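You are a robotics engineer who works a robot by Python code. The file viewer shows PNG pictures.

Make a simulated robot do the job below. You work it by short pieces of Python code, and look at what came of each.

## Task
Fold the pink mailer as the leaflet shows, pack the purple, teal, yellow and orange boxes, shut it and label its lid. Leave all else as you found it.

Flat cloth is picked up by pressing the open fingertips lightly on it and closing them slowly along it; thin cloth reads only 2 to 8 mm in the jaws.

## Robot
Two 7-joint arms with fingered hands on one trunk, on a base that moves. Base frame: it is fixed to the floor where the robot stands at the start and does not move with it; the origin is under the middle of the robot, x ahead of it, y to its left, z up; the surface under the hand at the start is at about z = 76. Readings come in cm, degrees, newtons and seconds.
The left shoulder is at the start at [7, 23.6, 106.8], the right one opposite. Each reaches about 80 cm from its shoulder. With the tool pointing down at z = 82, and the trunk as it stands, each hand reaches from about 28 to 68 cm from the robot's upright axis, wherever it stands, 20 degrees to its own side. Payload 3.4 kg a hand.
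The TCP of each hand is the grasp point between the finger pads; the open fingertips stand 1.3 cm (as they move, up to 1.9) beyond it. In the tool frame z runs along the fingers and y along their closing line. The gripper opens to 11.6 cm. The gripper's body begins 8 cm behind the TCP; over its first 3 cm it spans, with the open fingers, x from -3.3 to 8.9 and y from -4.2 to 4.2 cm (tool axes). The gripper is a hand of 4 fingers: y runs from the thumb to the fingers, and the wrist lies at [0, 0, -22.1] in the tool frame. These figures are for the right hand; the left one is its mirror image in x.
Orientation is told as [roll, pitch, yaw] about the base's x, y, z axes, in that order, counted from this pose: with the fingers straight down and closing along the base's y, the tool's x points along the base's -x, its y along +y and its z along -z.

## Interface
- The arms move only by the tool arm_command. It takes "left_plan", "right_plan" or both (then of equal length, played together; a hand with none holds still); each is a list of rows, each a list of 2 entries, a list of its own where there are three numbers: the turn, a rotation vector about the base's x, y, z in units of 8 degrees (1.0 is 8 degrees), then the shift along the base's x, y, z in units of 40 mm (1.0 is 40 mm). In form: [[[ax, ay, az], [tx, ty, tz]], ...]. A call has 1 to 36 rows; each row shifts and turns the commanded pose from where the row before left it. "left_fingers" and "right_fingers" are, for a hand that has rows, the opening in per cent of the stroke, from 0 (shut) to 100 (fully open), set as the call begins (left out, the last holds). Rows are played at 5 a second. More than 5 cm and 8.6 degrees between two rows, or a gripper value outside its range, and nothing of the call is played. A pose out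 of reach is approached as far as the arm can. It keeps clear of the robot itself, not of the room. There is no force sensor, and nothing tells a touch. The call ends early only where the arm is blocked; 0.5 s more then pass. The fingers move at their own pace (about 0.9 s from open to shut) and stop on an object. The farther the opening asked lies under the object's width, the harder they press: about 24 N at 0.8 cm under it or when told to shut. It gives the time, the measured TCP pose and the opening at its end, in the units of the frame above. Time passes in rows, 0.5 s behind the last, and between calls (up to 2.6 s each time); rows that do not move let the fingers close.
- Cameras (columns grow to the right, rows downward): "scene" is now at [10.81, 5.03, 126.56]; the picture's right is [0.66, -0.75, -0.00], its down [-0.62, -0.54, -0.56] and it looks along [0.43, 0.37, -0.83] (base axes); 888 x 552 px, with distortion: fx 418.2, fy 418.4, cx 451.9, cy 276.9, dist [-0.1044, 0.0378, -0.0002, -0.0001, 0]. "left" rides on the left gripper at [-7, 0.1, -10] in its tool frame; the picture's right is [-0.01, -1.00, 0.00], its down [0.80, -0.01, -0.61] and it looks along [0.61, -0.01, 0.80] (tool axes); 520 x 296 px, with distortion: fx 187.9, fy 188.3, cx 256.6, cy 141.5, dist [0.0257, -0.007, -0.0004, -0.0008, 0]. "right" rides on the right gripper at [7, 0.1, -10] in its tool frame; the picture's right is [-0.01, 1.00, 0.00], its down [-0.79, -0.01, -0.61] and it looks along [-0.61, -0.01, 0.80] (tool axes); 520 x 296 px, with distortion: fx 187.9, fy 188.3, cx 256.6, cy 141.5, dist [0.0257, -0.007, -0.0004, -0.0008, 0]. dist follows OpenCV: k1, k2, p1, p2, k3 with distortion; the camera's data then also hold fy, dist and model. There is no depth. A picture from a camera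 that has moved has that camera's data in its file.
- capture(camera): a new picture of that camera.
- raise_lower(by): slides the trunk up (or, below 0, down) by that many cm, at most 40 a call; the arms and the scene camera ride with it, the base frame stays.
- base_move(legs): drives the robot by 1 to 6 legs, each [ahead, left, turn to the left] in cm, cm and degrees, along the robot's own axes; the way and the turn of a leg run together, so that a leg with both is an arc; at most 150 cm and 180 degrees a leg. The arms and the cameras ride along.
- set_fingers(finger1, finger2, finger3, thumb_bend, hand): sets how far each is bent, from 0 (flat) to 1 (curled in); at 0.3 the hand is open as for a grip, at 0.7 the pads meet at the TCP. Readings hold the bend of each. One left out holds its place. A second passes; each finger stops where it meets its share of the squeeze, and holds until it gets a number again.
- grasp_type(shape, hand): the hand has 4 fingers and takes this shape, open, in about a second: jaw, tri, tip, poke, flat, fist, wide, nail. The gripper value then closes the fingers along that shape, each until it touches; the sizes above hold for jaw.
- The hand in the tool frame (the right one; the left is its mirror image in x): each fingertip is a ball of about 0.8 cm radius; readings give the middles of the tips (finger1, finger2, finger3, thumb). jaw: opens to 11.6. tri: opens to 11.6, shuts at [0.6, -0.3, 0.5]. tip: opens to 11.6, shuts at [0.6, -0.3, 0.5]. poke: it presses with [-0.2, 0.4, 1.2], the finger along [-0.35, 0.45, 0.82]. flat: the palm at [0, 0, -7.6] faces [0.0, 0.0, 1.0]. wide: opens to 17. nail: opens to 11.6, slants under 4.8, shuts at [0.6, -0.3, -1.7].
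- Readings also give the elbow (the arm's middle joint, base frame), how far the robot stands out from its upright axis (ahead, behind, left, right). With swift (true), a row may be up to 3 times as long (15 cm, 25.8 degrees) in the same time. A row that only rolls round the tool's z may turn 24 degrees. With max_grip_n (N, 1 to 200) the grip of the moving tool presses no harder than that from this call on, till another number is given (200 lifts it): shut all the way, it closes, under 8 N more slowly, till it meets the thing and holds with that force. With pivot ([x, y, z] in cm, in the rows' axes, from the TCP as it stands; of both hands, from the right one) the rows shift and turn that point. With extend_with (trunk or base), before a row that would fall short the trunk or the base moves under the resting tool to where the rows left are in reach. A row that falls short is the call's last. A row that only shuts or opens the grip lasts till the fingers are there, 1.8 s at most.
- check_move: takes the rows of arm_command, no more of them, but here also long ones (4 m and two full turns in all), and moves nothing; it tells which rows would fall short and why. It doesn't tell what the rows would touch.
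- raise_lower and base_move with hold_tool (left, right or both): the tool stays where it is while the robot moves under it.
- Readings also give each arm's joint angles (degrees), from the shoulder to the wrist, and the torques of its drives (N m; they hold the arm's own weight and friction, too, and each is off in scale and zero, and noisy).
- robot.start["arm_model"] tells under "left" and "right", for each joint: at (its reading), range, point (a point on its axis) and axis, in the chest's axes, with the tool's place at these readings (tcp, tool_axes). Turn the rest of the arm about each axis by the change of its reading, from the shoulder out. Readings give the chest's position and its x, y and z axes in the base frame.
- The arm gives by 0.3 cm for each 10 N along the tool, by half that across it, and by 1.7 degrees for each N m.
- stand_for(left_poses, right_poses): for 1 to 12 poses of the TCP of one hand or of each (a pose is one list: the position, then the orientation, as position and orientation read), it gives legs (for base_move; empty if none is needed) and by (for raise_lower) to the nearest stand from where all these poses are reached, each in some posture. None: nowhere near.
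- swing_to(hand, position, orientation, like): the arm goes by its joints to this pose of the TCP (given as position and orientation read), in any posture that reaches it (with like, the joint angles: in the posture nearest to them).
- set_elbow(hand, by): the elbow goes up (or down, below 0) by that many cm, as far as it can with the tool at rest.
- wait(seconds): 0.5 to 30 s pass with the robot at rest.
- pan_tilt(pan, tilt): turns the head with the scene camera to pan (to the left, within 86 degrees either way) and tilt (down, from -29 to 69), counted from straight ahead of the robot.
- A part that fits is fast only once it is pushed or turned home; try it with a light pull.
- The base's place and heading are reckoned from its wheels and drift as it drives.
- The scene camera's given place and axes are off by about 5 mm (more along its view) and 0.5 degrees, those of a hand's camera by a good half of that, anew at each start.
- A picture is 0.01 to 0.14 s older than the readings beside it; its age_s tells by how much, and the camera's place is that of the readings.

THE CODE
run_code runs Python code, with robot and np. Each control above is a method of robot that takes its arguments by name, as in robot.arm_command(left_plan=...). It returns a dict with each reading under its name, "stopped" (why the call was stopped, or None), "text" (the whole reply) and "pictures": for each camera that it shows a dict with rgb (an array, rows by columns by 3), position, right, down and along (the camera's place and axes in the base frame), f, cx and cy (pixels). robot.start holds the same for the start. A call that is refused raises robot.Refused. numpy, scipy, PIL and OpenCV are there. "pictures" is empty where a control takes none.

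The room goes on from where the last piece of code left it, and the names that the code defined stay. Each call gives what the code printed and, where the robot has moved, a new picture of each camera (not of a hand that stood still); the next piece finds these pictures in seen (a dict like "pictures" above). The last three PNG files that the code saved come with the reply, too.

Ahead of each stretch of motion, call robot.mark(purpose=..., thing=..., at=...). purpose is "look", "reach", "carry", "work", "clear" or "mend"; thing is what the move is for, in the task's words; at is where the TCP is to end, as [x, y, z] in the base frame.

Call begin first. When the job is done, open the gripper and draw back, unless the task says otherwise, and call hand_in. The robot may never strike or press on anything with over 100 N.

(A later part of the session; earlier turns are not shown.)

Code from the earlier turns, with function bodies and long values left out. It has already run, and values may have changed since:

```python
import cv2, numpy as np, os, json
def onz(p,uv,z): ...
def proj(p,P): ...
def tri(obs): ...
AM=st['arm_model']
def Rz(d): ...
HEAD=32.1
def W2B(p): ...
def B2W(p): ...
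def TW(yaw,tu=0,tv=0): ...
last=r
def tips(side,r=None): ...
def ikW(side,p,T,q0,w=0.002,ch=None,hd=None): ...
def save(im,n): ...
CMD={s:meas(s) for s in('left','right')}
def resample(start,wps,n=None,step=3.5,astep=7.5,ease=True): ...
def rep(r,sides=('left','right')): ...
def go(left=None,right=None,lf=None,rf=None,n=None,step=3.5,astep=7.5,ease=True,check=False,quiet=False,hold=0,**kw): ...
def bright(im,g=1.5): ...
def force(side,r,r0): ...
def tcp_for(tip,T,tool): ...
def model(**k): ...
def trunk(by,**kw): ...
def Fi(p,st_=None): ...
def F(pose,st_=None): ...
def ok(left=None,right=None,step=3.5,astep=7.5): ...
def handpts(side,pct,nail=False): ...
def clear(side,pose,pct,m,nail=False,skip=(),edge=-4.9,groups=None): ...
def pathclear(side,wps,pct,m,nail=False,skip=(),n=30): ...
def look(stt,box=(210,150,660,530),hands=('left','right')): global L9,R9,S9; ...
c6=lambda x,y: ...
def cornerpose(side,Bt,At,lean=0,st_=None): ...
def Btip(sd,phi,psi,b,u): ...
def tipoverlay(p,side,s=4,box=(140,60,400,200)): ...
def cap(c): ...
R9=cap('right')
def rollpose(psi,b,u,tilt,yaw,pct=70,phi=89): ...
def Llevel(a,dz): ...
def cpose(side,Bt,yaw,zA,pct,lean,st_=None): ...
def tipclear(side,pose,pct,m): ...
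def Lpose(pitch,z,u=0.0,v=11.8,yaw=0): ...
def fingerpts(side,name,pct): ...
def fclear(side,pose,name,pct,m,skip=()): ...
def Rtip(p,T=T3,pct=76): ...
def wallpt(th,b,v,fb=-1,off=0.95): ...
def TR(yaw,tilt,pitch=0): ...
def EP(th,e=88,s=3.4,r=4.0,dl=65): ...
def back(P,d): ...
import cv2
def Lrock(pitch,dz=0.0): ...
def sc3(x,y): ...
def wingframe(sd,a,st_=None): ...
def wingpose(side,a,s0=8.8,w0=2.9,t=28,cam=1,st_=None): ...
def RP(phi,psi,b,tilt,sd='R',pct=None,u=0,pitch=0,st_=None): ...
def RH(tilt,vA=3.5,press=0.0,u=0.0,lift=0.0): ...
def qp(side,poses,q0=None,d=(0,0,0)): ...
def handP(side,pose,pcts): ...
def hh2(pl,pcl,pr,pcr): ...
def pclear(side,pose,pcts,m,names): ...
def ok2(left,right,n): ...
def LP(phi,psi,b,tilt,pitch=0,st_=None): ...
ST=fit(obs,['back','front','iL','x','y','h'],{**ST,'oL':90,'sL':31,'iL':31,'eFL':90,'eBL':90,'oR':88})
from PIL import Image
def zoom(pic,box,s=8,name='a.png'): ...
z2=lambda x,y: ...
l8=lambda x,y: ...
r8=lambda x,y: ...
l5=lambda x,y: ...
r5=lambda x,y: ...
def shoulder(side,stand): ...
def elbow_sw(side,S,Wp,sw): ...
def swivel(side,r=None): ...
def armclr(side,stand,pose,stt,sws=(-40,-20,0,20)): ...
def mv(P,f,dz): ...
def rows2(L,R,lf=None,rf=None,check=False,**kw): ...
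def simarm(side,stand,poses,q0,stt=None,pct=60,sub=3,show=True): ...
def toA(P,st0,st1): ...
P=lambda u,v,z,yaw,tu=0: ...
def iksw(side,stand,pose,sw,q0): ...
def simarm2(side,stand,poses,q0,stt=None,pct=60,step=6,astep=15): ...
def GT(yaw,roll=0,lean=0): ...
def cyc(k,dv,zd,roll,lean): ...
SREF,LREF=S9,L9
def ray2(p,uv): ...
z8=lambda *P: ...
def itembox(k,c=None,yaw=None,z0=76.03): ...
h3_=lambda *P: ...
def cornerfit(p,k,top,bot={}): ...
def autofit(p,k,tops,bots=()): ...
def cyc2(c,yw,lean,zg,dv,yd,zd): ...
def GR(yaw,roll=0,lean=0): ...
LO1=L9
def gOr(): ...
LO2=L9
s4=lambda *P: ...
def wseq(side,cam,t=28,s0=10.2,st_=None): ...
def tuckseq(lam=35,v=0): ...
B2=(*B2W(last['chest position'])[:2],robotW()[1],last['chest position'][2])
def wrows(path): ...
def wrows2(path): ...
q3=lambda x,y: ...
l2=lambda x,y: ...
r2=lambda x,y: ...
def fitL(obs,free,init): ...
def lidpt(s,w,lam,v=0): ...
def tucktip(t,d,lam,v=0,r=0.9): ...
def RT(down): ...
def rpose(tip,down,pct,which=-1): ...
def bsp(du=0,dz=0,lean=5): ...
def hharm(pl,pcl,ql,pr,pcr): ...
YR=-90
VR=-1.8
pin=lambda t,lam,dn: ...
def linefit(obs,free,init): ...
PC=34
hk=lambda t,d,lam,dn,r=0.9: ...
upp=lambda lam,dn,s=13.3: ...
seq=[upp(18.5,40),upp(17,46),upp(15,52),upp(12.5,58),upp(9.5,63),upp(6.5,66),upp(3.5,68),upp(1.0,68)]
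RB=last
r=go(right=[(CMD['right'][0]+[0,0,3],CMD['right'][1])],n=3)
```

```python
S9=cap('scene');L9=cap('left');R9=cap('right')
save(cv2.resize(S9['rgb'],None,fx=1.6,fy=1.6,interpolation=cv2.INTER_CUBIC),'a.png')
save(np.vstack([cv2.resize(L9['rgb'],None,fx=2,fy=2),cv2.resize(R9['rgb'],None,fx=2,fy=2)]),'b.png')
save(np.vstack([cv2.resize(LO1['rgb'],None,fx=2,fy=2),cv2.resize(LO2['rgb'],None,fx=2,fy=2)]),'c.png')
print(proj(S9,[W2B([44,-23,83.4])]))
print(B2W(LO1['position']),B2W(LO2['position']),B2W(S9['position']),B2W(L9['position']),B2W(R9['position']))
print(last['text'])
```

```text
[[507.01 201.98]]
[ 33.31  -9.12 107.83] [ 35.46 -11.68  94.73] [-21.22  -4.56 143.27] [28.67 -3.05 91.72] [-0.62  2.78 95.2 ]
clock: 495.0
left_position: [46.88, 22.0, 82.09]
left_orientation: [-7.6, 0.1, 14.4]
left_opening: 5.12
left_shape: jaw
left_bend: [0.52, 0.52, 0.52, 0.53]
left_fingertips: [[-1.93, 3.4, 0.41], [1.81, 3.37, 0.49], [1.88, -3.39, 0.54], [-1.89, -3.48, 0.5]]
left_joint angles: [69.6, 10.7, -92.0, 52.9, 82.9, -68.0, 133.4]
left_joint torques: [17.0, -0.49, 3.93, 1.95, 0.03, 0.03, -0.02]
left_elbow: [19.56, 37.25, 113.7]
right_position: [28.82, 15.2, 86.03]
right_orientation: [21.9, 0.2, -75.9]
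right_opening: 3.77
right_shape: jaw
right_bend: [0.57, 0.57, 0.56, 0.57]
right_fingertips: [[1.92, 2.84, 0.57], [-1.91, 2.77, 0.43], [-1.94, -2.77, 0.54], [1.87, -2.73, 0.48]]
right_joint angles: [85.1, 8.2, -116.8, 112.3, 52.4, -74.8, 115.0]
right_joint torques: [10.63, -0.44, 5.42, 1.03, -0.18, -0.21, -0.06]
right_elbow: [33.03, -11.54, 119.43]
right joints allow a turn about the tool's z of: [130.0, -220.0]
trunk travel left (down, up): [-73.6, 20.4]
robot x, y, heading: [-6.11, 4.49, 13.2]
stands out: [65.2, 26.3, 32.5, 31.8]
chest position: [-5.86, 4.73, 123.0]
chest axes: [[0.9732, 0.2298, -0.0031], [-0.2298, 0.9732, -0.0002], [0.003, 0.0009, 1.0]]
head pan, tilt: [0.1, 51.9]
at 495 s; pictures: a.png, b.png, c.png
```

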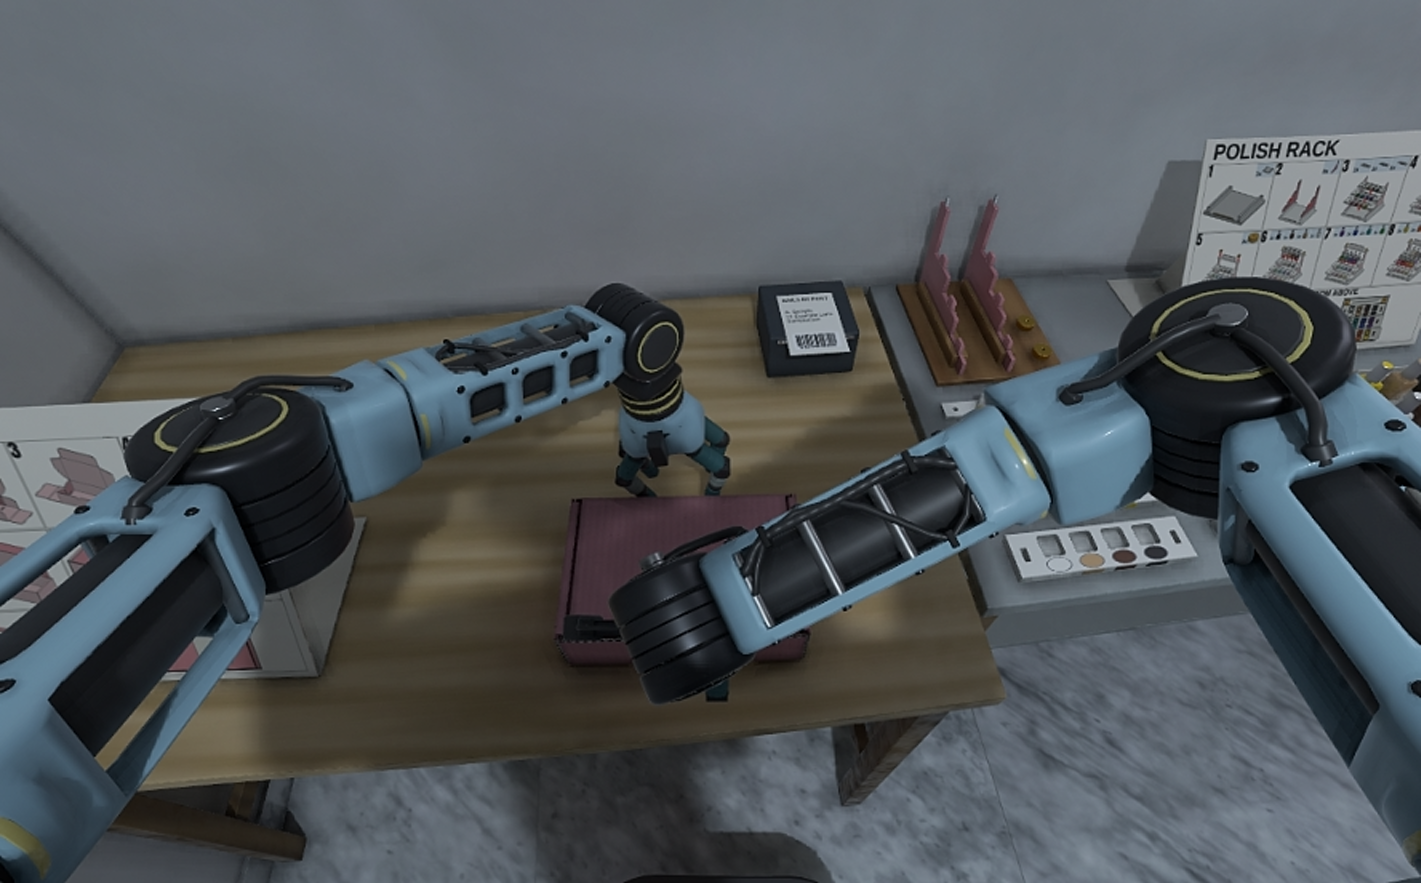

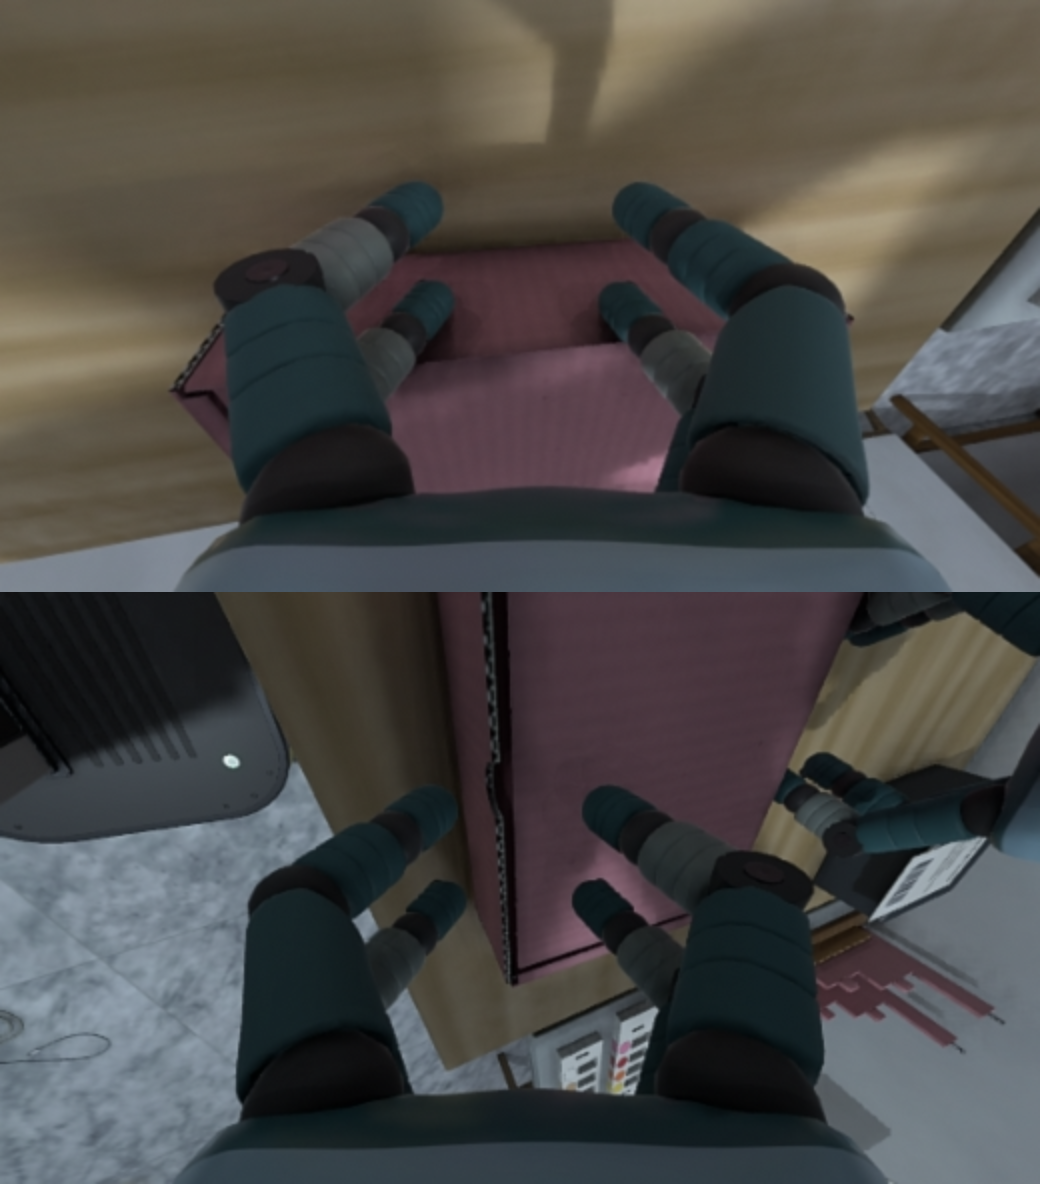

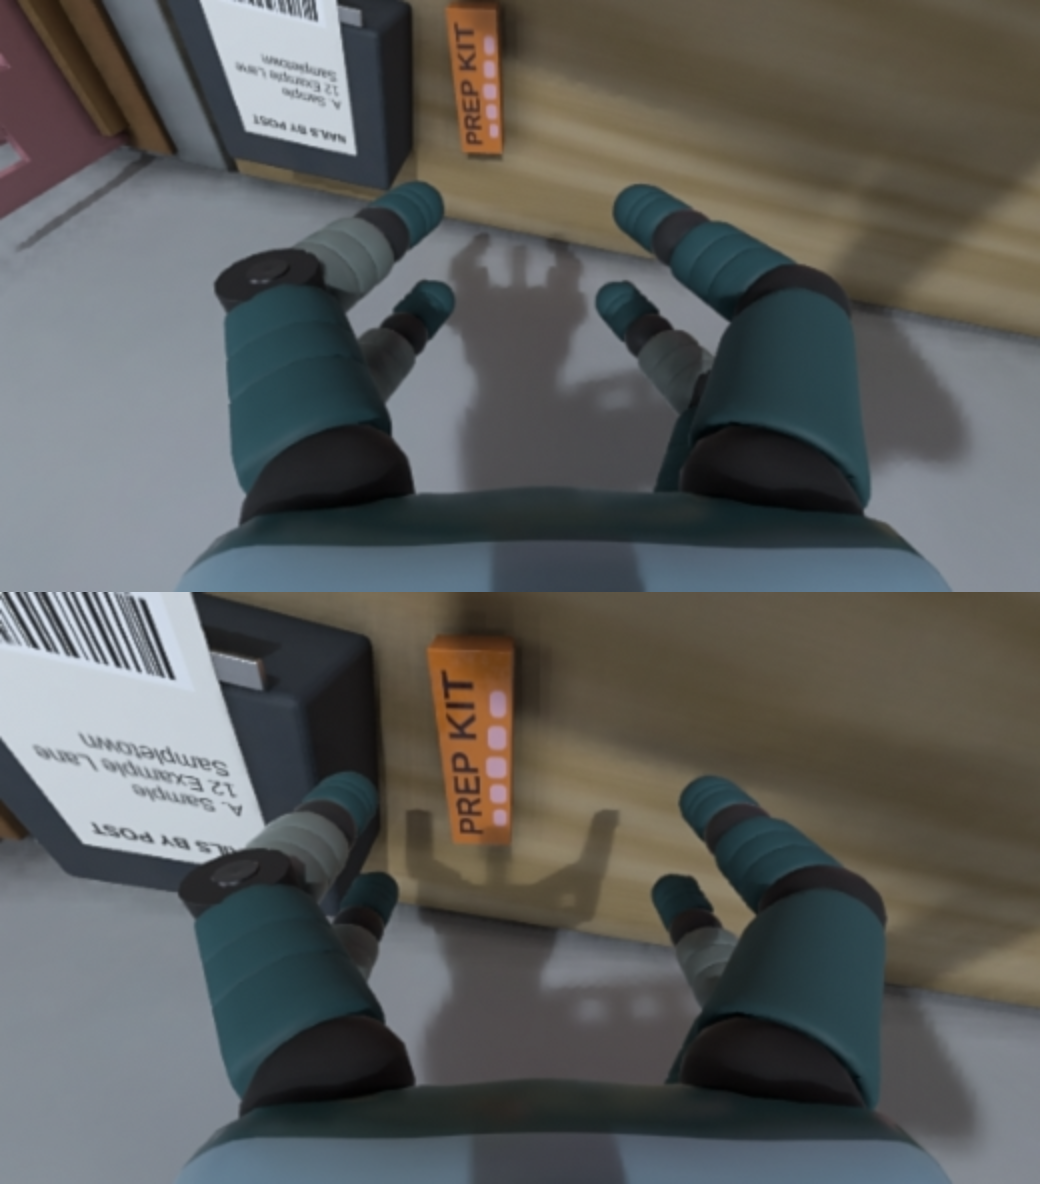

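```python
def zb(pic,box,s,g=1.0):
    im=Image.fromarray(pic['rgb']).crop(box).resize(((box[2]-box[0])*s,(box[3]-box[1])*s),Image.BICUBIC)
    a=np.array(im).astype(float)/255
    return (np.clip(a**g,0,1)*255).astype(np.uint8)
save(zb(S9,(465,165,545,245),12,0.7),'a.png')
save(zb(R9,(400,100,510,190),10,0.7),'b.png')
save(zb(SREF,(0,0,888,552),1,0.8),'c.png')
```

```text
at 495 s; pictures: a.png, b.png, c.png
```

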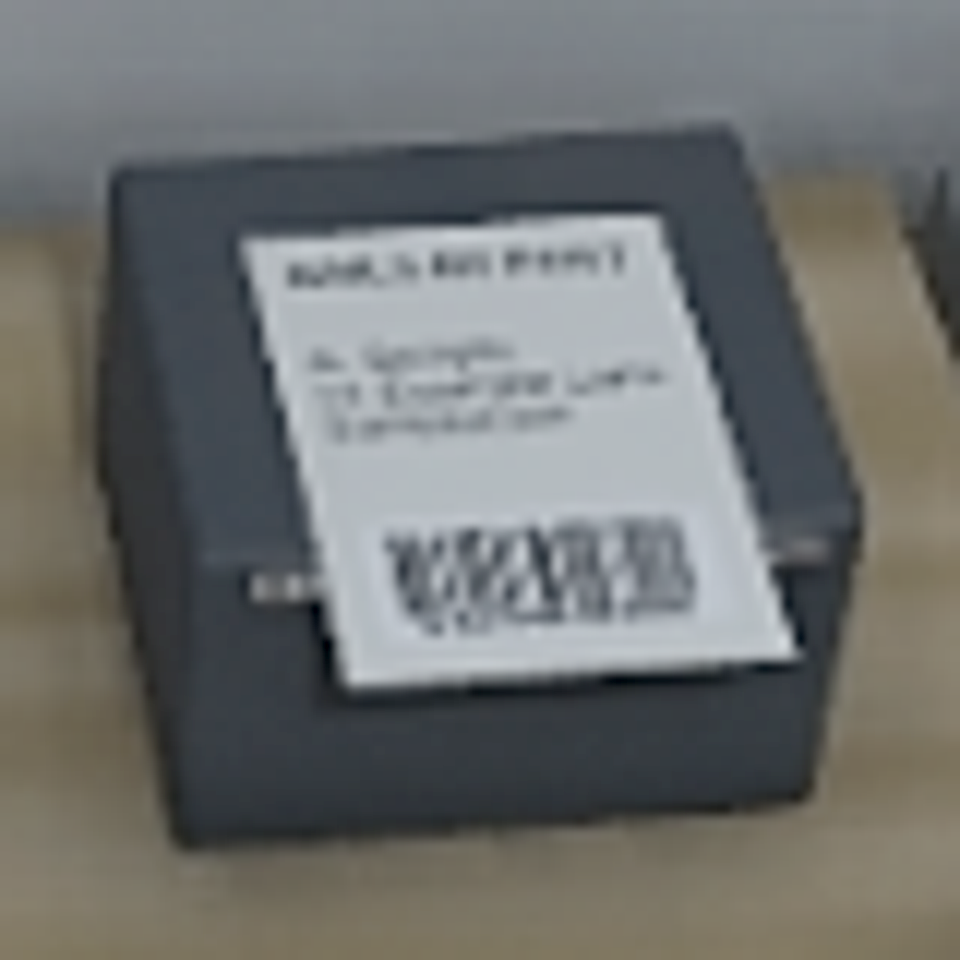

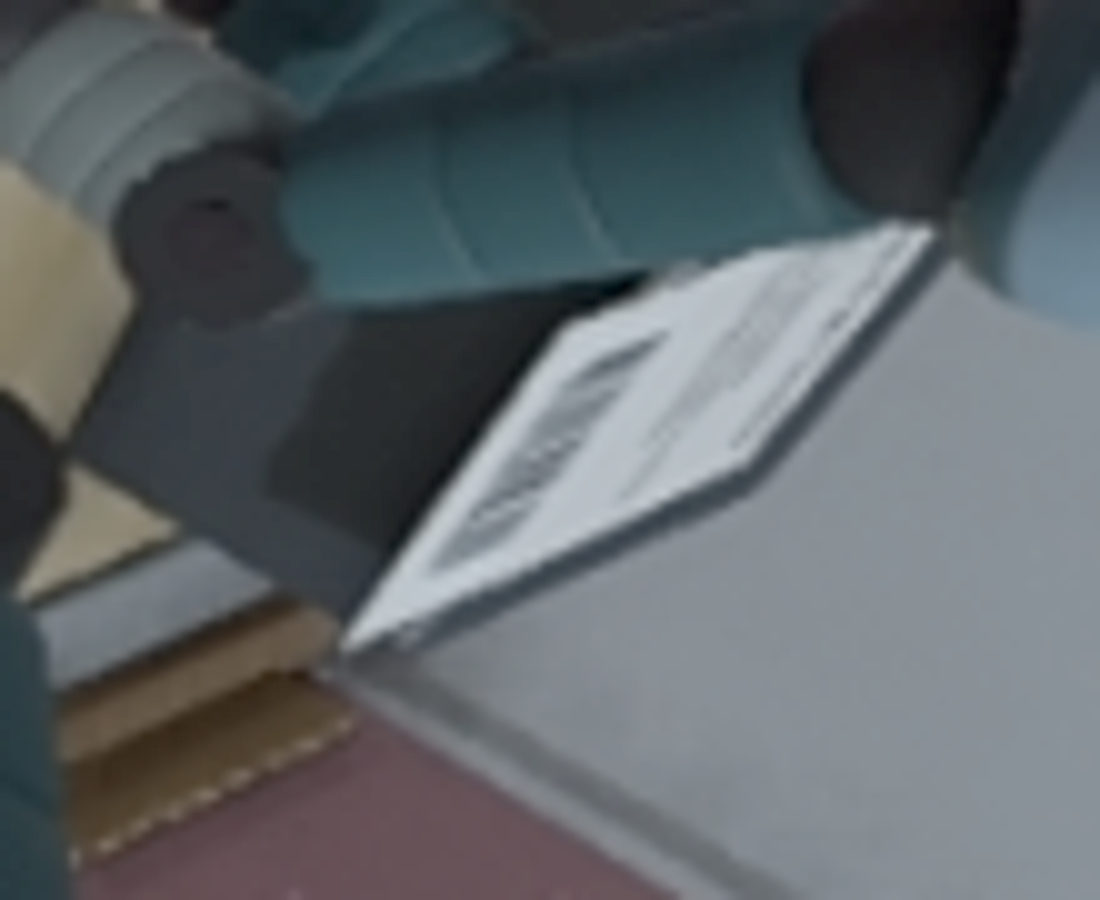

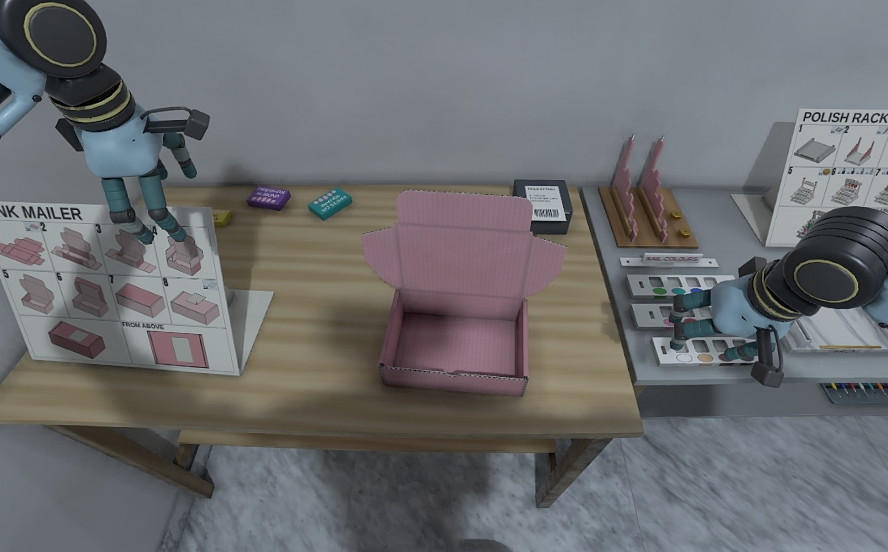

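```python
sa=lambda x,y:(465+x/12-0.5,165+y/12-0.5)
rb=lambda x,y:(400+x/10-0.5,100+y/10-0.5)
cs={'FL':((348,690),(563,325)),'FR':((803,656),(340,655)),'BR':((660,214),(748,465)),'BL':((239,239),(938,226))}
LAB={}
for k,(a,b) in cs.items():
    X,e=tri([(S9,sa(*a)),(R9,rb(*b))]);LAB[k]=B2W(X)
    print(k,B2W(X).round(2),np.round(e,2),'scene@83.4',B2W(onz(S9,sa(*a),83.4)).round(2))
for k,a in {'botL':(180,848),'botR':(815,798)}.items(): print(k,B2W(onz(S9,sa(*a),76.03)).round(2))
for k,a in {'topFL':(197,562),'topFR':(862,520),'topBL':(115,168),'topBR':(733,124),'barL':(255,588),'barR':(828,545)}.items(): print(k,B2W(onz(S9,sa(*a),83.3)).round(2))
save(zb(SREF,(0,265,250,380),6,0.8),'a.png')
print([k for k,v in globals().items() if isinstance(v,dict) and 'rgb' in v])
```

```text
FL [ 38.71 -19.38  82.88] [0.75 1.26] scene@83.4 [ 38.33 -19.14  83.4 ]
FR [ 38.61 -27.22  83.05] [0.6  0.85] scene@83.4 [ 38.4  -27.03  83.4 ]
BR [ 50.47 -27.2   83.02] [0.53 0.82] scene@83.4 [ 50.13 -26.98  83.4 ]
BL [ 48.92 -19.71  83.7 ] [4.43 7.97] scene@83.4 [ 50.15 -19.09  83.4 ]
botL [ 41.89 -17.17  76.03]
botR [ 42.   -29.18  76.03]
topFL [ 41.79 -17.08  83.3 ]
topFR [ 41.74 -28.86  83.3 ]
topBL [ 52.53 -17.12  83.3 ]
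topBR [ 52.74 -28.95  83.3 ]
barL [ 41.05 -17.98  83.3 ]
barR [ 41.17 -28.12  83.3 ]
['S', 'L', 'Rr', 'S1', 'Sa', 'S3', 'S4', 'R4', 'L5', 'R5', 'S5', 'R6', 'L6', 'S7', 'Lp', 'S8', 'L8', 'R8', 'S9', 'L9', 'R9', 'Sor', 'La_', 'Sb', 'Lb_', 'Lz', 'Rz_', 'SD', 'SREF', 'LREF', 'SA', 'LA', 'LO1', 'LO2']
at 495 s; pictures: a.png
```

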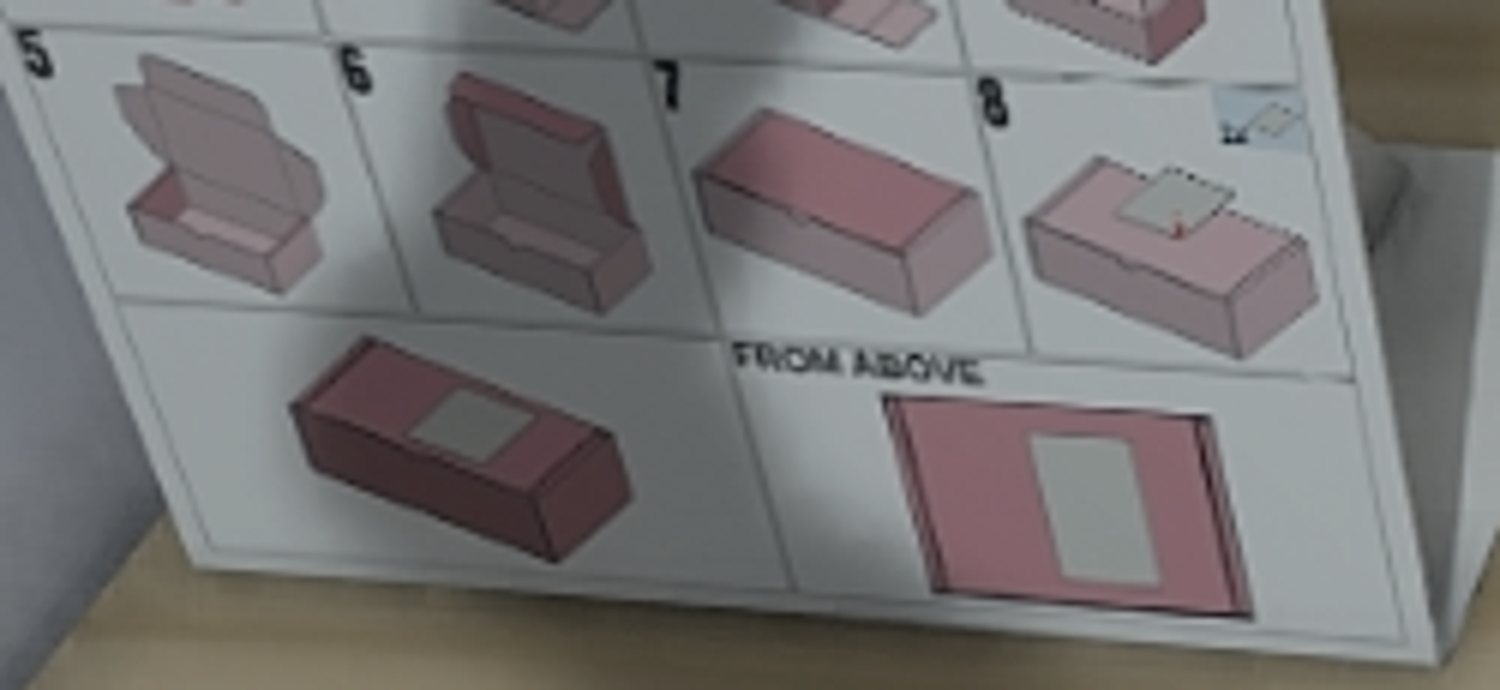

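```python
print(ST,YR,B2)
print(RT(20).round(2))
print(AM['right']['range'])
```

```text
{'x': 10.95, 'tip': 0.0, 'back': 91.1, 'y': -3.85, 'h': -5, 'lid': 89.5, 'front': 88.0, 'eFL': 90, 'eFR': 90, 'eBR': 90, 'wR': 90, 'eBL': 90, 'oR': 88, 'sR': 90, 'iR': 90, 'oL': 90, 'sL': 90, 'iL': 90, 'wL': 90, 'tuck': 88} -90 (np.float64(-34.05329328298886), np.float64(-3.341914497980536), -6.0000000000000036, 122.9)
[[-0.    0.34  0.94]
 [ 1.    0.    0.  ]
 [-0.    0.94 -0.34]]
[[-66.0, 170.0], [-23.0, 147.0], [-147.0, 147.0], [2.0, 144.0], [-164.0, 164.0], [-115.0, 115.0], [-172.0, 172.0]]
at 495 s; pictures: none, as the robot has not moved
```

```python
for pct in (0,15,25):
    H=handpts('right',pct)
    print(pct,{k:v.shape for k,v in H.items()})
    for k,v in H.items():
        vv=v[(v[:,0]>0)&(v[:,1]<0)] if k not in('cam',) else v
        if len(vv)<14: print('  ',k,vv.round(1).tolist())
print(shoulder('right',B2),shoulder('left',B2))
```

```text
0 {'tip+': (2, 4), 'mid+': (10, 4), 'prox+': (8, 4), 'tip-': (2, 4), 'mid-': (10, 4), 'prox-': (8, 4), 'body': (38, 4), 'wrist': (1, 4), 'cam': (9, 4)}
   tip+ []
   mid+ []
   prox+ []
   tip- [[1.9, -0.8, 0.5, 0.8]]
   mid- [[1.9, -3.3, -3.9, 1.2], [1.9, -2.8, -3.1, 1.1], [1.9, -2.3, -2.2, 1.0], [1.9, -1.8, -1.3, 0.9], [1.9, -1.3, -0.4, 0.8]]
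   prox- [[1.9, -2.2, -8.0, 1.2], [1.9, -2.5, -7.0, 1.2], [1.9, -2.7, -6.0, 1.2], [1.9, -3.0, -5.0, 1.2]]
   body [[2.0, -2.9, -8.9, 1.3], [2.0, -2.9, -11.0, 1.3], [2.0, -2.9, -13.0, 1.3], [2.0, -1.0, -8.9, 1.3], [2.0, -1.0, -11.0, 1.3], [2.0, -1.0, -13.0, 1.3]]
   wrist []
   cam [[7.4, 0.0, -10.3, 1.5], [6.0, 0.0, -12.0, 1.5], [4.5, 0.0, -14.0, 1.5], [-4.4, -0.5, -11.0, 1.3], [-4.4, -0.5, -13.0, 1.3], [-4.4, -0.5, -15.0, 1.3], [-4.4, 0.5, -11.0, 1.3], [-4.4, 0.5, -13.0, 1.3], [-4.4, 0.5, -15.0, 1.3]]
15 {'tip+': (2, 4), 'mid+': (10, 4), 'prox+': (8, 4), 'tip-': (2, 4), 'mid-': (10, 4), 'prox-': (8, 4), 'body': (38, 4), 'wrist': (1, 4), 'cam': (9, 4)}
   tip+ []
   mid+ []
   prox+ []
   tip- [[1.9, -1.7, 0.5, 0.8]]
   mid- [[1.9, -3.8, -4.1, 1.2], [1.9, -3.4, -3.2, 1.1], [1.9, -3.0, -2.3, 1.0], [1.9, -2.5, -1.3, 0.9], [1.9, -2.1, -0.4, 0.8]]
   prox- [[1.9, -2.2, -8.0, 1.2], [1.9, -2.6, -7.0, 1.2], [1.9, -3.0, -6.1, 1.2], [1.9, -3.4, -5.1, 1.2]]
   body [[2.0, -2.9, -8.9, 1.3], [2.0, -2.9, -11.0, 1.3], [2.0, -2.9, -13.0, 1.3], [2.0, -1.0, -8.9, 1.3], [2.0, -1.0, -11.0, 1.3], [2.0, -1.0, -13.0, 1.3]]
   wrist []
   cam [[7.4, 0.0, -10.3, 1.5], [6.0, 0.0, -12.0, 1.5], [4.5, 0.0, -14.0, 1.5], [-4.4, -0.5, -11.0, 1.3], [-4.4, -0.5, -13.0, 1.3], [-4.4, -0.5, -15.0, 1.3], [-4.4, 0.5, -11.0, 1.3], [-4.4, 0.5, -13.0, 1.3], [-4.4, 0.5, -15.0, 1.3]]
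25 {'tip+': (2, 4), 'mid+': (10, 4), 'prox+': (8, 4), 'tip-': (2, 4), 'mid-': (10, 4), 'prox-': (8, 4), 'body': (38, 4), 'wrist': (1, 4), 'cam': (9, 4)}
   tip+ []
   mid+ []
   prox+ []
   tip- [[1.9, -2.2, 0.5, 0.8]]
   mid- [[1.9, -4.1, -4.3, 1.2], [1.9, -3.7, -3.3, 1.1], [1.9, -3.4, -2.4, 1.0], [1.9, -3.0, -1.4, 0.9], [1.9, -2.6, -0.5, 0.8]]
   prox- [[1.9, -2.2, -8.0, 1.2], [1.9, -2.7, -7.1, 1.2], [1.9, -3.1, -6.1, 1.2], [1.9, -3.6, -5.2, 1.2]]
   body [[2.0, -2.9, -8.9, 1.3], [2.0, -2.9, -11.0, 1.3], [2.0, -2.9, -13.0, 1.3], [2.0, -1.0, -8.9, 1.3], [2.0, -1.0, -11.0, 1.3], [2.0, -1.0, -13.0, 1.3]]
   wrist []
   cam [[7.4, 0.0, -10.3, 1.5], [6.0, 0.0, -12.0, 1.5], [4.5, 0.0, -14.0, 1.5], [-4.4, -0.5, -11.0, 1.3], [-4.4, -0.5, -13.0, 1.3], [-4.4, -0.5, -15.0, 1.3], [-4.4, 0.5, -11.0, 1.3], [-4.4, 0.5, -13.0, 1.3], [-4.4, 0.5, -15.0, 1.3]]
[-29.57 -27.64 122.9 ] [-24.61  19.5  122.9 ]
at 495 s; pictures: none, as the robot has not moved
```

```python
PIT=17
TP=RT(PIT)
LZ=83.05
pick=(tcp_for([39.55,-23.25,LZ],TP,[0,0,0.5]),TP)
pre=(pick[0]+[-7,0,0.3],TP)
place=F((tcp_for([-4.85,-1.9,86.0],TP,[0,0,0.5]),TP))
print('pick',pick[0],'place',place[0])
qR=np.array(last['right_joint angles']);qL=np.array(last['left_joint angles'])
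Lw=(np.array([23,-1,90.]),Rz(-5)@TW(0))
Lp_=F(([6.0,-1.9,85.0],TW(0)))
for z in (116,113,110,107):
    st=(B2[0],B2[1],B2[2],z)
    s0=(CMD['right'][0]+[0,0,6],CMD['right'][1])
    seq=[s0,(np.array([16,-20,91.]),RT(40)),pre,pick,(pick[0]+[-3,0,6],TP),(place[0]+[0,0,5],place[1]),place,(place[0]+[-5,0,0],place[1])]
    q=qR.copy();print('z',z)
    for a,b in zip(seq[:-1],seq[1:]):
        res,qs=simarm2('right',st,[a,b],q);q=qs[-1]
        _,_,P_=ikW('right',b[0],b[1],q,ch=W2B([st[0],st[1],z]),hd=st[2]+HEAD)
        print('  ',res['err'],res['marg'],res['lid'],q.round(),'E',P_[3].round(),'d',np.linalg.norm(P_[5]-P_[1]).round(1))
    res,qs=simarm2('left',st,[CMD['left'],Lw,Lp_],qL);print('  left',res,qs[-1].round())
```

```text
pick [ 39.07 -23.25  83.2 ] place [ 5.48 -5.28 86.15]
z 116
   0.0 16.8 17.7 [  99.   42. -121.  125.   26.  -66.  102.] E [-10. -46. 118.] d 31.7
   0.0 18.7 5.3 [  77.   26. -121.   78.  -16.  -49.  126.] E [ -6. -40. 109.] d 48.5
   0.0 26.2 4.7 [  73.   14. -119.   50.  -16.  -34.  129.] E [ -5. -34. 107.] d 54.7
   0.0 26.9 4.7 [  84.   24. -120.   75.   -7.  -43.  120.] E [ -5. -39. 112.] d 49.3
   0.0 0.0 7.9 [  66.    8. -114.  121.  -10. -115.  109.] E [ -5. -31. 104.] d 33.6
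   0.0 0.0 15.2 [  62.    7. -119.  113.  -14. -111.  114.] E [ -6. -31. 102.] d 36.6
   0.0 0.0 15.2 [  47.   10. -114.  118.  -31. -115.  102.] E [-11. -32.  97.] d 34.9
  left {'err': 0.0, 'leaf': 16.7, 'lid': 15.5, 'marg': 20.4, 'dq': 6.8, 'q2': 16.5, 'q4': 62.2} [ 80.  14. -93.  74.  82. -83. 152.]
z 113
   0.0 15.1 17.7 [ 100.   44. -116.  127.   31.  -67.   97.] E [-10. -47. 116.] d 30.8
   0.0 16.6 5.3 [  79.   30. -117.   83.  -13.  -49.  119.] E [ -7. -41. 107.] d 47.0
   0.0 29.8 4.7 [  76.   18. -115.   58.  -11.  -36.  121.] E [ -5. -36. 105.] d 53.3
   0.0 30.5 4.7 [  86.   27. -117.   79.   -3.  -44.  113.] E [ -6. -41. 110.] d 48.1
   0.0 0.0 7.9 [  59.   11. -104.  125.  -18. -115.   96.] E [ -7. -33.  98.] d 32.0
   0.0 0.0 14.4 [  55.   11. -109.  118.  -22. -111.  101.] E [ -8. -33.  97.] d 34.7
   0.0 0.0 14.4 [  44.   12. -108.  122.  -35. -115.   93.] E [-12. -33.  93.] d 33.0
  left {'err': 0.0, 'leaf': 15.5, 'lid': 15.5, 'marg': 19.8, 'dq': 6.9, 'q2': 17.2, 'q4': 64.8} [ 83.  15. -91.  75.  84. -86. 152.]
z 110
   0.0 14.2 17.7 [ 101.   46. -111.  129.   36.  -70.   92.] E [-11. -48. 113.] d 30.2
   0.0 15.2 5.3 [  80.   33. -114.   88.   -9.  -50.  113.] E [ -7. -43. 105.] d 45.6
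   0.0 33.5 4.7 [  79.   21. -112.   64.   -7.  -37.  114.] E [ -5. -38. 104.] d 52.0
   0.0 34.2 4.7 [  88.   30. -113.   83.    1.  -44.  107.] E [ -6. -42. 108.] d 47.1
   0.0 0.0 7.9 [  53.   12.  -96.  128.  -24. -115.   85.] E [ -9. -33.  93.] d 30.7
   0.0 0.0 13.9 [  50.   13. -101.  122.  -27. -110.   91.] E [-10. -33.  92.] d 33.0
   0.0 0.0 13.9 [  40.   13. -102.  126.  -39. -115.   85.] E [-13. -33.  89.] d 31.2
  left {'err': 0.0, 'leaf': 14.5, 'lid': 15.5, 'marg': 19.5, 'dq': 7.1, 'q2': 17.7, 'q4': 64.7} [ 86.  15. -89.  76.  86. -88. 153.]
z 107
   0.0 14.0 17.7 [ 102.   48. -106.  130.   41.  -72.   88.] E [-12. -48. 110.] d 29.9
   0.0 14.4 5.3 [  82.   35. -110.   92.   -5.  -50.  107.] E [ -8. -44. 103.] d 44.3
   0.0 37.2 4.7 [  81.   24. -109.   69.   -3.  -38.  107.] E [ -5. -39. 102.] d 50.9
   0.0 38.0 4.7 [  89.   32. -109.   85.    6.  -45.  101.] E [ -7. -42. 106.] d 46.3
   0.0 0.0 7.9 [  47.   11.  -88.  130.  -28. -115.   75.] E [-10. -32.  89.] d 29.6
   0.0 0.0 13.5 [  44.   13.  -94.  126.  -32. -110.   81.] E [-11. -33.  87.] d 31.6
   0.0 0.0 13.5 [  37.   12.  -97.  130.  -42. -115.   77.] E [-14. -32.  85.] d 29.7
  left {'err': 0.0, 'leaf': 13.7, 'lid': 15.5, 'marg': 19.1, 'dq': 7.5, 'q2': 18.2, 'q4': 63.9} [ 88.  15. -88.  77.  88. -91. 153.]
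at 495 s; pictures: none, as the robot has not moved
```

```python
def mkposes(pp,pl):
    TP=RT(pp);TQ=RT(pl)
    pick=(tcp_for([40.1,-23.25,LZ],TP,[0,0,0.5]),TP)
    pre=(pick[0]+[-6.5,0,0.0],TP)
    place=F((tcp_for([-4.2,-1.9,85.2],TQ,[0,0,0.5]),TQ))
    return pre,pick,place
for pp,pl in((22,35),(22,30),(25,38)):
  pre,pick,place=mkposes(pp,pl)
  for z in (116,114):
    dz=B2[3]-z
    st=(B2[0],B2[1],B2[2],z)
    seq=[(CMD['right'][0]-[0,0,dz],CMD['right'][1]),(np.array([14,-14,94.-dz]),RT(48)),pre,pick,(pick[0]+[-1,0,7],pick[1]),(place[0]+[0,0,6],place[1]),place,(place[0]+[-4,0,0],place[1]),(place[0]+[-5,-14,8],Rz(10)@RT(50))]
    q=qR.copy();print(pp,pl,'z',z)
    for a,b in zip(seq[:-1],seq[1:]):
        res,qs=simarm2('right',st,[a,b],q);q=qs[-1]
        _,_,P_=ikW('right',b[0],b[1],q,ch=W2B([st[0],st[1],z]),hd=st[2]+HEAD)
        print('  ',res['err'],res['marg'],q.round(),'E',P_[3].round(),'Wr',P_[5].round(),'d',np.linalg.norm(P_[5]-P_[1]).round(1))
```

```text
22 35 z 116
   0.0 25.0 [  98.   26. -122.  119.   36.  -67.  107.] E [ -5. -40. 118.] Wr [ -1. -14. 104.] d 34.4
   0.0 21.1 [  81.   23. -125.   76.   -6.  -44.  124.] E [ -5. -39. 110.] Wr [ 13. -23.  92.] d 49.2
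   0.0 22.2 [  77.   12. -123.   49.   -3.  -30.  123.] E [ -4. -34. 108.] Wr [ 19. -23.  92.] d 54.9
   0.0 21.6 [  90.   19. -125.   68.    7.  -35.  116.] E [ -4. -37. 114.] Wr [ 18. -23.  99.] d 51.2
   0.0 14.6 [  92.    5. -115.  124.   31. -100.  125.] E [ -2. -30. 116.] Wr [-12.  -4. 104.] d 32.1
   0.0 14.6 [  86.    2. -122.  118.   24.  -97.  129.] E [ -3. -29. 112.] Wr [-12.  -4.  98.] d 34.8
   0.0 10.7 [  83.   -0. -123.  122.   24. -104.  133.] E [ -3. -28. 111.] Wr [-16.  -4.  98.] d 32.9
   3.8 0.0 [ 111.   47. -121.  144.   51.  -68.   91.] E [-12. -48. 121.] Wr [ -8. -20. 111.] d 23.5
22 35 z 114
   0.0 25.0 [  98.   26. -122.  119.   36.  -67.  107.] E [ -5. -40. 116.] Wr [ -1. -14. 102.] d 34.4
   0.0 21.5 [  84.   25. -124.   79.   -4.  -45.  121.] E [ -5. -40. 110.] Wr [ 13. -23.  92.] d 48.2
   0.0 22.6 [  80.   14. -123.   54.    0.  -31.  120.] E [ -4. -35. 108.] Wr [ 19. -23.  92.] d 54.0
   0.0 22.1 [  92.   20. -125.   70.   11.  -36.  113.] E [ -4. -38. 113.] Wr [ 18. -23.  99.] d 50.5
   0.0 14.8 [  95.    5. -113.  126.   35. -100.  125.] E [ -2. -30. 115.] Wr [-12.  -4. 104.] d 31.5
   0.0 14.8 [  89.    2. -121.  120.   28.  -98.  129.] E [ -2. -29. 112.] Wr [-12.  -4.  98.] d 33.8
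   0.0 10.4 [  87.   -1. -121.  125.   28. -105.  133.] E [ -2. -28. 111.] Wr [-16.  -4.  98.] d 31.9
   4.0 0.0 [ 106.   50. -110.  144.   57.  -73.   85.] E [-13. -49. 116.] Wr [ -8. -20. 112.] d 23.5
22 30 z 116
   0.0 25.0 [  98.   26. -122.  119.   36.  -67.  107.] E [ -5. -40. 118.] Wr [ -1. -14. 104.] d 34.4
   0.0 21.1 [  81.   23. -125.   76.   -6.  -44.  124.] E [ -5. -39. 110.] Wr [ 13. -23.  92.] d 49.2
   0.0 22.2 [  77.   12. -123.   49.   -3.  -30.  123.] E [ -4. -34. 108.] Wr [ 19. -23.  92.] d 54.9
   0.0 21.6 [  90.   19. -125.   68.    7.  -35.  116.] E [ -4. -37. 114.] Wr [ 18. -23.  99.] d 51.2
   0.0 10.0 [  88.    4. -116.  124.   24. -105.  125.] E [ -2. -30. 114.] Wr [-13.  -4. 103.] d 32.3
   0.0 10.0 [  82.    1. -124.  117.   18. -102.  129.] E [ -3. -29. 111.] Wr [-13.  -4.  97.] d 35.2
   0.0 6.0 [  80.   -1. -125.  121.   17. -109.  132.] E [ -3. -28. 109.] Wr [-17.  -4.  97.] d 33.5
   3.8 0.0 [ 105.   49. -115.  144.   50.  -72.   89.] E [-13. -49. 118.] Wr [ -8. -20. 111.] d 23.5
22 30 z 114
   0.0 25.0 [  98.   26. -122.  119.   36.  -67.  107.] E [ -5. -40. 116.] Wr [ -1. -14. 102.] d 34.4
   0.0 21.5 [  84.   25. -124.   79.   -4.  -45.  121.] E [ -5. -40. 110.] Wr [ 13. -23.  92.] d 48.2
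   0.0 22.6 [  80.   14. -123.   54.    0.  -31.  120.] E [ -4. -35. 108.] Wr [ 19. -23.  92.] d 54.0
   0.0 22.1 [  92.   20. -125.   70.   11.  -36.  113.] E [ -4. -38. 113.] Wr [ 18. -23.  99.] d 50.5
   0.0 9.9 [  92.    4. -114.  126.   28. -105.  125.] E [ -2. -30. 114.] Wr [-13.  -4. 103.] d 31.5
   0.0 9.9 [  86.    1. -122.  119.   21. -102.  130.] E [ -3. -29. 111.] Wr [-13.  -4.  97.] d 34.2
   0.0 5.4 [  83.   -2. -123.  124.   21. -110.  133.] E [ -3. -27. 109.] Wr [-17.  -4.  97.] d 32.4
   4.0 0.0 [ 100.   52. -105.  144.   55.  -77.   83.] E [-13. -50. 113.] Wr [ -8. -20. 112.] d 23.5
25 38 z 116
   0.0 25.0 [  98.   26. -122.  119.   36.  -67.  107.] E [ -5. -40. 118.] Wr [ -1. -14. 104.] d 34.4
   0.0 21.4 [  83.   24. -124.   76.   -1.  -42.  119.] E [ -5. -39. 111.] Wr [ 13. -23.  93.] d 49.0
   0.0 22.7 [  79.   12. -124.   50.    4.  -28.  117.] E [ -4. -34. 109.] Wr [ 20. -23.  93.] d 54.8
   0.0 21.3 [  91.   19. -126.   67.   15.  -33.  110.] E [ -4. -37. 115.] Wr [ 19. -23. 100.] d 51.3
   0.0 18.1 [  94.    5. -114.  124.   36.  -97.  125.] E [ -2. -31. 117.] Wr [-11.  -4. 105.] d 32.2
   0.0 18.1 [  88.    2. -122.  118.   29.  -94.  129.] E [ -2. -29. 114.] Wr [-11.  -4.  99.] d 34.7
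   0.0 14.1 [  86.   -0. -123.  123.   29. -101.  133.] E [ -2. -28. 113.] Wr [-15.  -4.  99.] d 32.7
   3.8 0.0 [ 117.   45. -126.  144.   52.  -65.   94.] E [-12. -47. 125.] Wr [ -8. -20. 111.] d 23.5
25 38 z 114
   0.0 25.0 [  98.   26. -122.  119.   36.  -67.  107.] E [ -5. -40. 116.] Wr [ -1. -14. 102.] d 34.4
   0.0 21.7 [  85.   25. -124.   79.    2.  -43.  117.] E [ -5. -40. 110.] Wr [ 13. -23.  93.] d 48.1
   0.0 23.0 [  82.   14. -124.   54.    8.  -29.  114.] E [ -4. -35. 109.] Wr [ 20. -23.  93.] d 54.0
   0.0 21.7 [  94.   20. -125.   70.   18.  -34.  107.] E [ -4. -38. 114.] Wr [ 19. -23. 100.] d 50.7
   0.0 18.3 [  98.    6. -112.  126.   40.  -97.  125.] E [ -3. -31. 117.] Wr [-11.  -4. 105.] d 31.5
   0.0 18.3 [  92.    2. -121.  120.   32.  -94.  130.] E [ -2. -29. 114.] Wr [-11.  -4.  99.] d 33.7
   0.0 14.0 [  90.   -0. -121.  125.   33. -101.  134.] E [ -2. -28. 113.] Wr [-15.  -4.  99.] d 31.7
   4.0 0.0 [ 113.   49. -116.  144.   58.  -70.   87.] E [-13. -49. 119.] Wr [ -8. -20. 112.] d 23.5
at 495 s; pictures: none, as the robot has not moved
```

```python
pre,pick,place=mkposes(22,35)
DZ=9
Lwait=(np.array([23.,0.,91.]),Rz(-5)@TW(0))
Lw=[(CMD['left'][0]+[1.2,0,2.5],CMD['left'][1]),(Lwait[0]+[0,0,DZ],Lwait[1])]
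Rw=[(np.array([14,-14,93.]),RT(48)),(pre[0]+[0,0,DZ],pre[1])]
n=resample(CMD['right'],Rw);print(n)
PL=resample(CMD['left'],Lw,n);PR=resample(CMD['right'],Rw,n)
print([hharm(a,35,qL,b,30) for a,b in zip(PL,PR)])
print(pathclear('right',Rw,30,model(**ST)),pathclear('left',Lw,35,model(**ST)))
res,qs=simarm2('left',(B2[0],B2[1],B2[2],114),[(CMD['left'][0]-[0,0,DZ],CMD['left'][1]),Lwait],qL);print(res)
print(clear('right',pre,25,model(**ST)),clear('right',pick,25,model(**ST)))
good=ok2(Lw,Rw,n)
```

```text
12
[9.5, 8.7, 7.7, 5.9, 5.1, 5.5, 6.7, 5.7, 5.7, 7.4, 9.6, 10.6]
{} {'tip+': (0.5, 'back'), 'mid+': (0.4, 'lid'), 'tip-': (0.5, 'back'), 'mid-': (0.5, 'lid')}
{'err': 0.0, 'leaf': 16.0, 'lid': 6.6, 'marg': 24.8, 'dq': 6.8, 'q2': 18.7, 'q4': 51.7}
{'tip+': (8.3, 'table'), 'mid+': (9.0, 'table'), 'prox+': (9.9, 'oR'), 'tip-': (4.1, 'table'), 'mid-': (3.9, 'table'), 'prox-': (4.5, 'table'), 'body': (4.4, 'oR'), 'wrist': (4.8, 'oR'), 'cam': (4.6, 'oR')} {'tip+': (8.3, 'table'), 'mid+': (9.0, 'table'), 'prox+': (11.0, 'table'), 'tip-': (4.1, 'table'), 'mid-': (3.9, 'table'), 'prox-': (4.5, 'table'), 'body': (6.6, 'table'), 'wrist': (4.7, 'oR'), 'cam': (9.0, 'oR')}
every row is in reach
at 495 s; pictures: scene
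```

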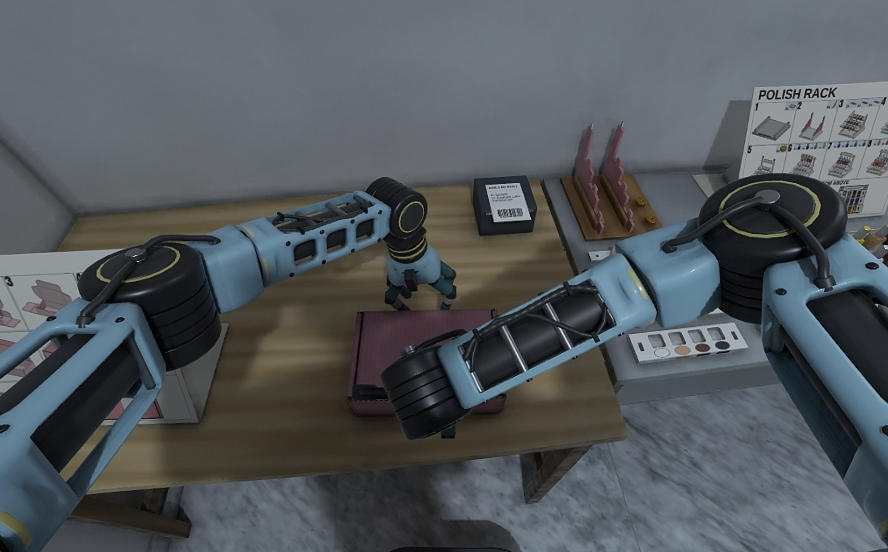

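```python
robot.mark(purpose='reach',thing='label',at=W2B(pre[0]).round(1).tolist())
r=go(left=Lw,right=Rw,lf=25,rf=25,n=n)
print(r['chest position'])
S9=cap('scene');R9=cap('right');L9=cap('left')
```

```text
left pos [ 22.86  -0.17 100.06] err [-0.14 -0.17  0.06] aerr 0.5 open 3.0 bend [0.6, 0.6, 0.6, 0.6] 
   q [88.4, 18.5, -88.0, 66.6, 87.8, -90.9, 139.2] tq [17.08, -0.21, 4.69, 0.61, -0.02, -0.02, -0.08] elbow [  2.  23. 122.]
right pos [ 33.08 -23.25  91.96] err [-0.06  0.   -0.28] aerr 0.2 open 2.83 bend [0.6, 0.6, 0.6, 0.6] 
   q [82.8, 27.1, -121.6, 80.7, -4.5, -45.4, 118.6] tq [13.3, -0.87, 5.77, -0.73, -0.38, -0.43, -0.02] elbow [ -6. -40. 118.]
[-5.82, 4.7, 122.8]
at 499 s; pictures: scene, right, left
```

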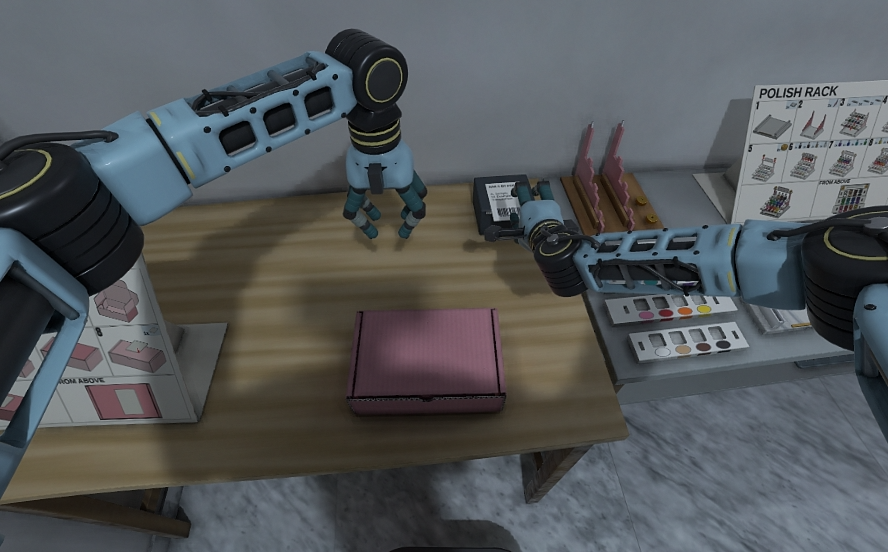

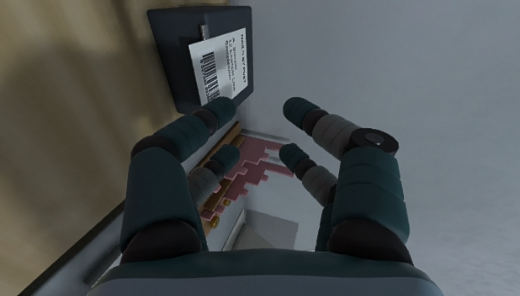

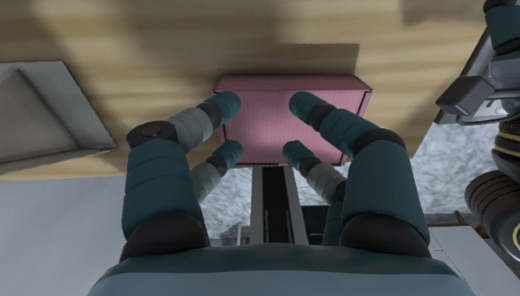

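```python
SH1,RH1,LH1=S9,R9,L9
r=trunk(-DZ);rep(r);print(r['chest position'])
S9=cap('scene');R9=cap('right');L9=cap('left')
save(zb(RH1,(130,0,290,130),7,0.7),'a.png')
save(zb(R9,(170,0,330,130),7,0.7),'b.png')
```

```text
left pos [22.79 -0.08 91.23] err [-0.21 -0.08  0.23] aerr 0.5 open 3.0 bend [0.6, 0.6, 0.6, 0.6] 
   q [88.5, 18.6, -88.2, 66.7, 87.9, -90.8, 139.1] tq [16.63, -0.64, 4.53, 0.36, -0.08, 0.04, -0.11] elbow [  2.  23. 113.]
right pos [ 32.96 -23.25  83.16] err [-0.18  0.   -0.08] aerr 0.2 open 2.83 bend [0.6, 0.6, 0.6, 0.6] 
   q [82.9, 26.9, -121.9, 80.7, -4.5, -45.5, 118.9] tq [13.27, -0.62, 5.26, -0.89, -0.53, -0.3, 0.07] elbow [ -6. -40. 109.]
[-5.8, 4.71, 113.91]
at 500 s; pictures: scene, right, left, a.png, b.png
```

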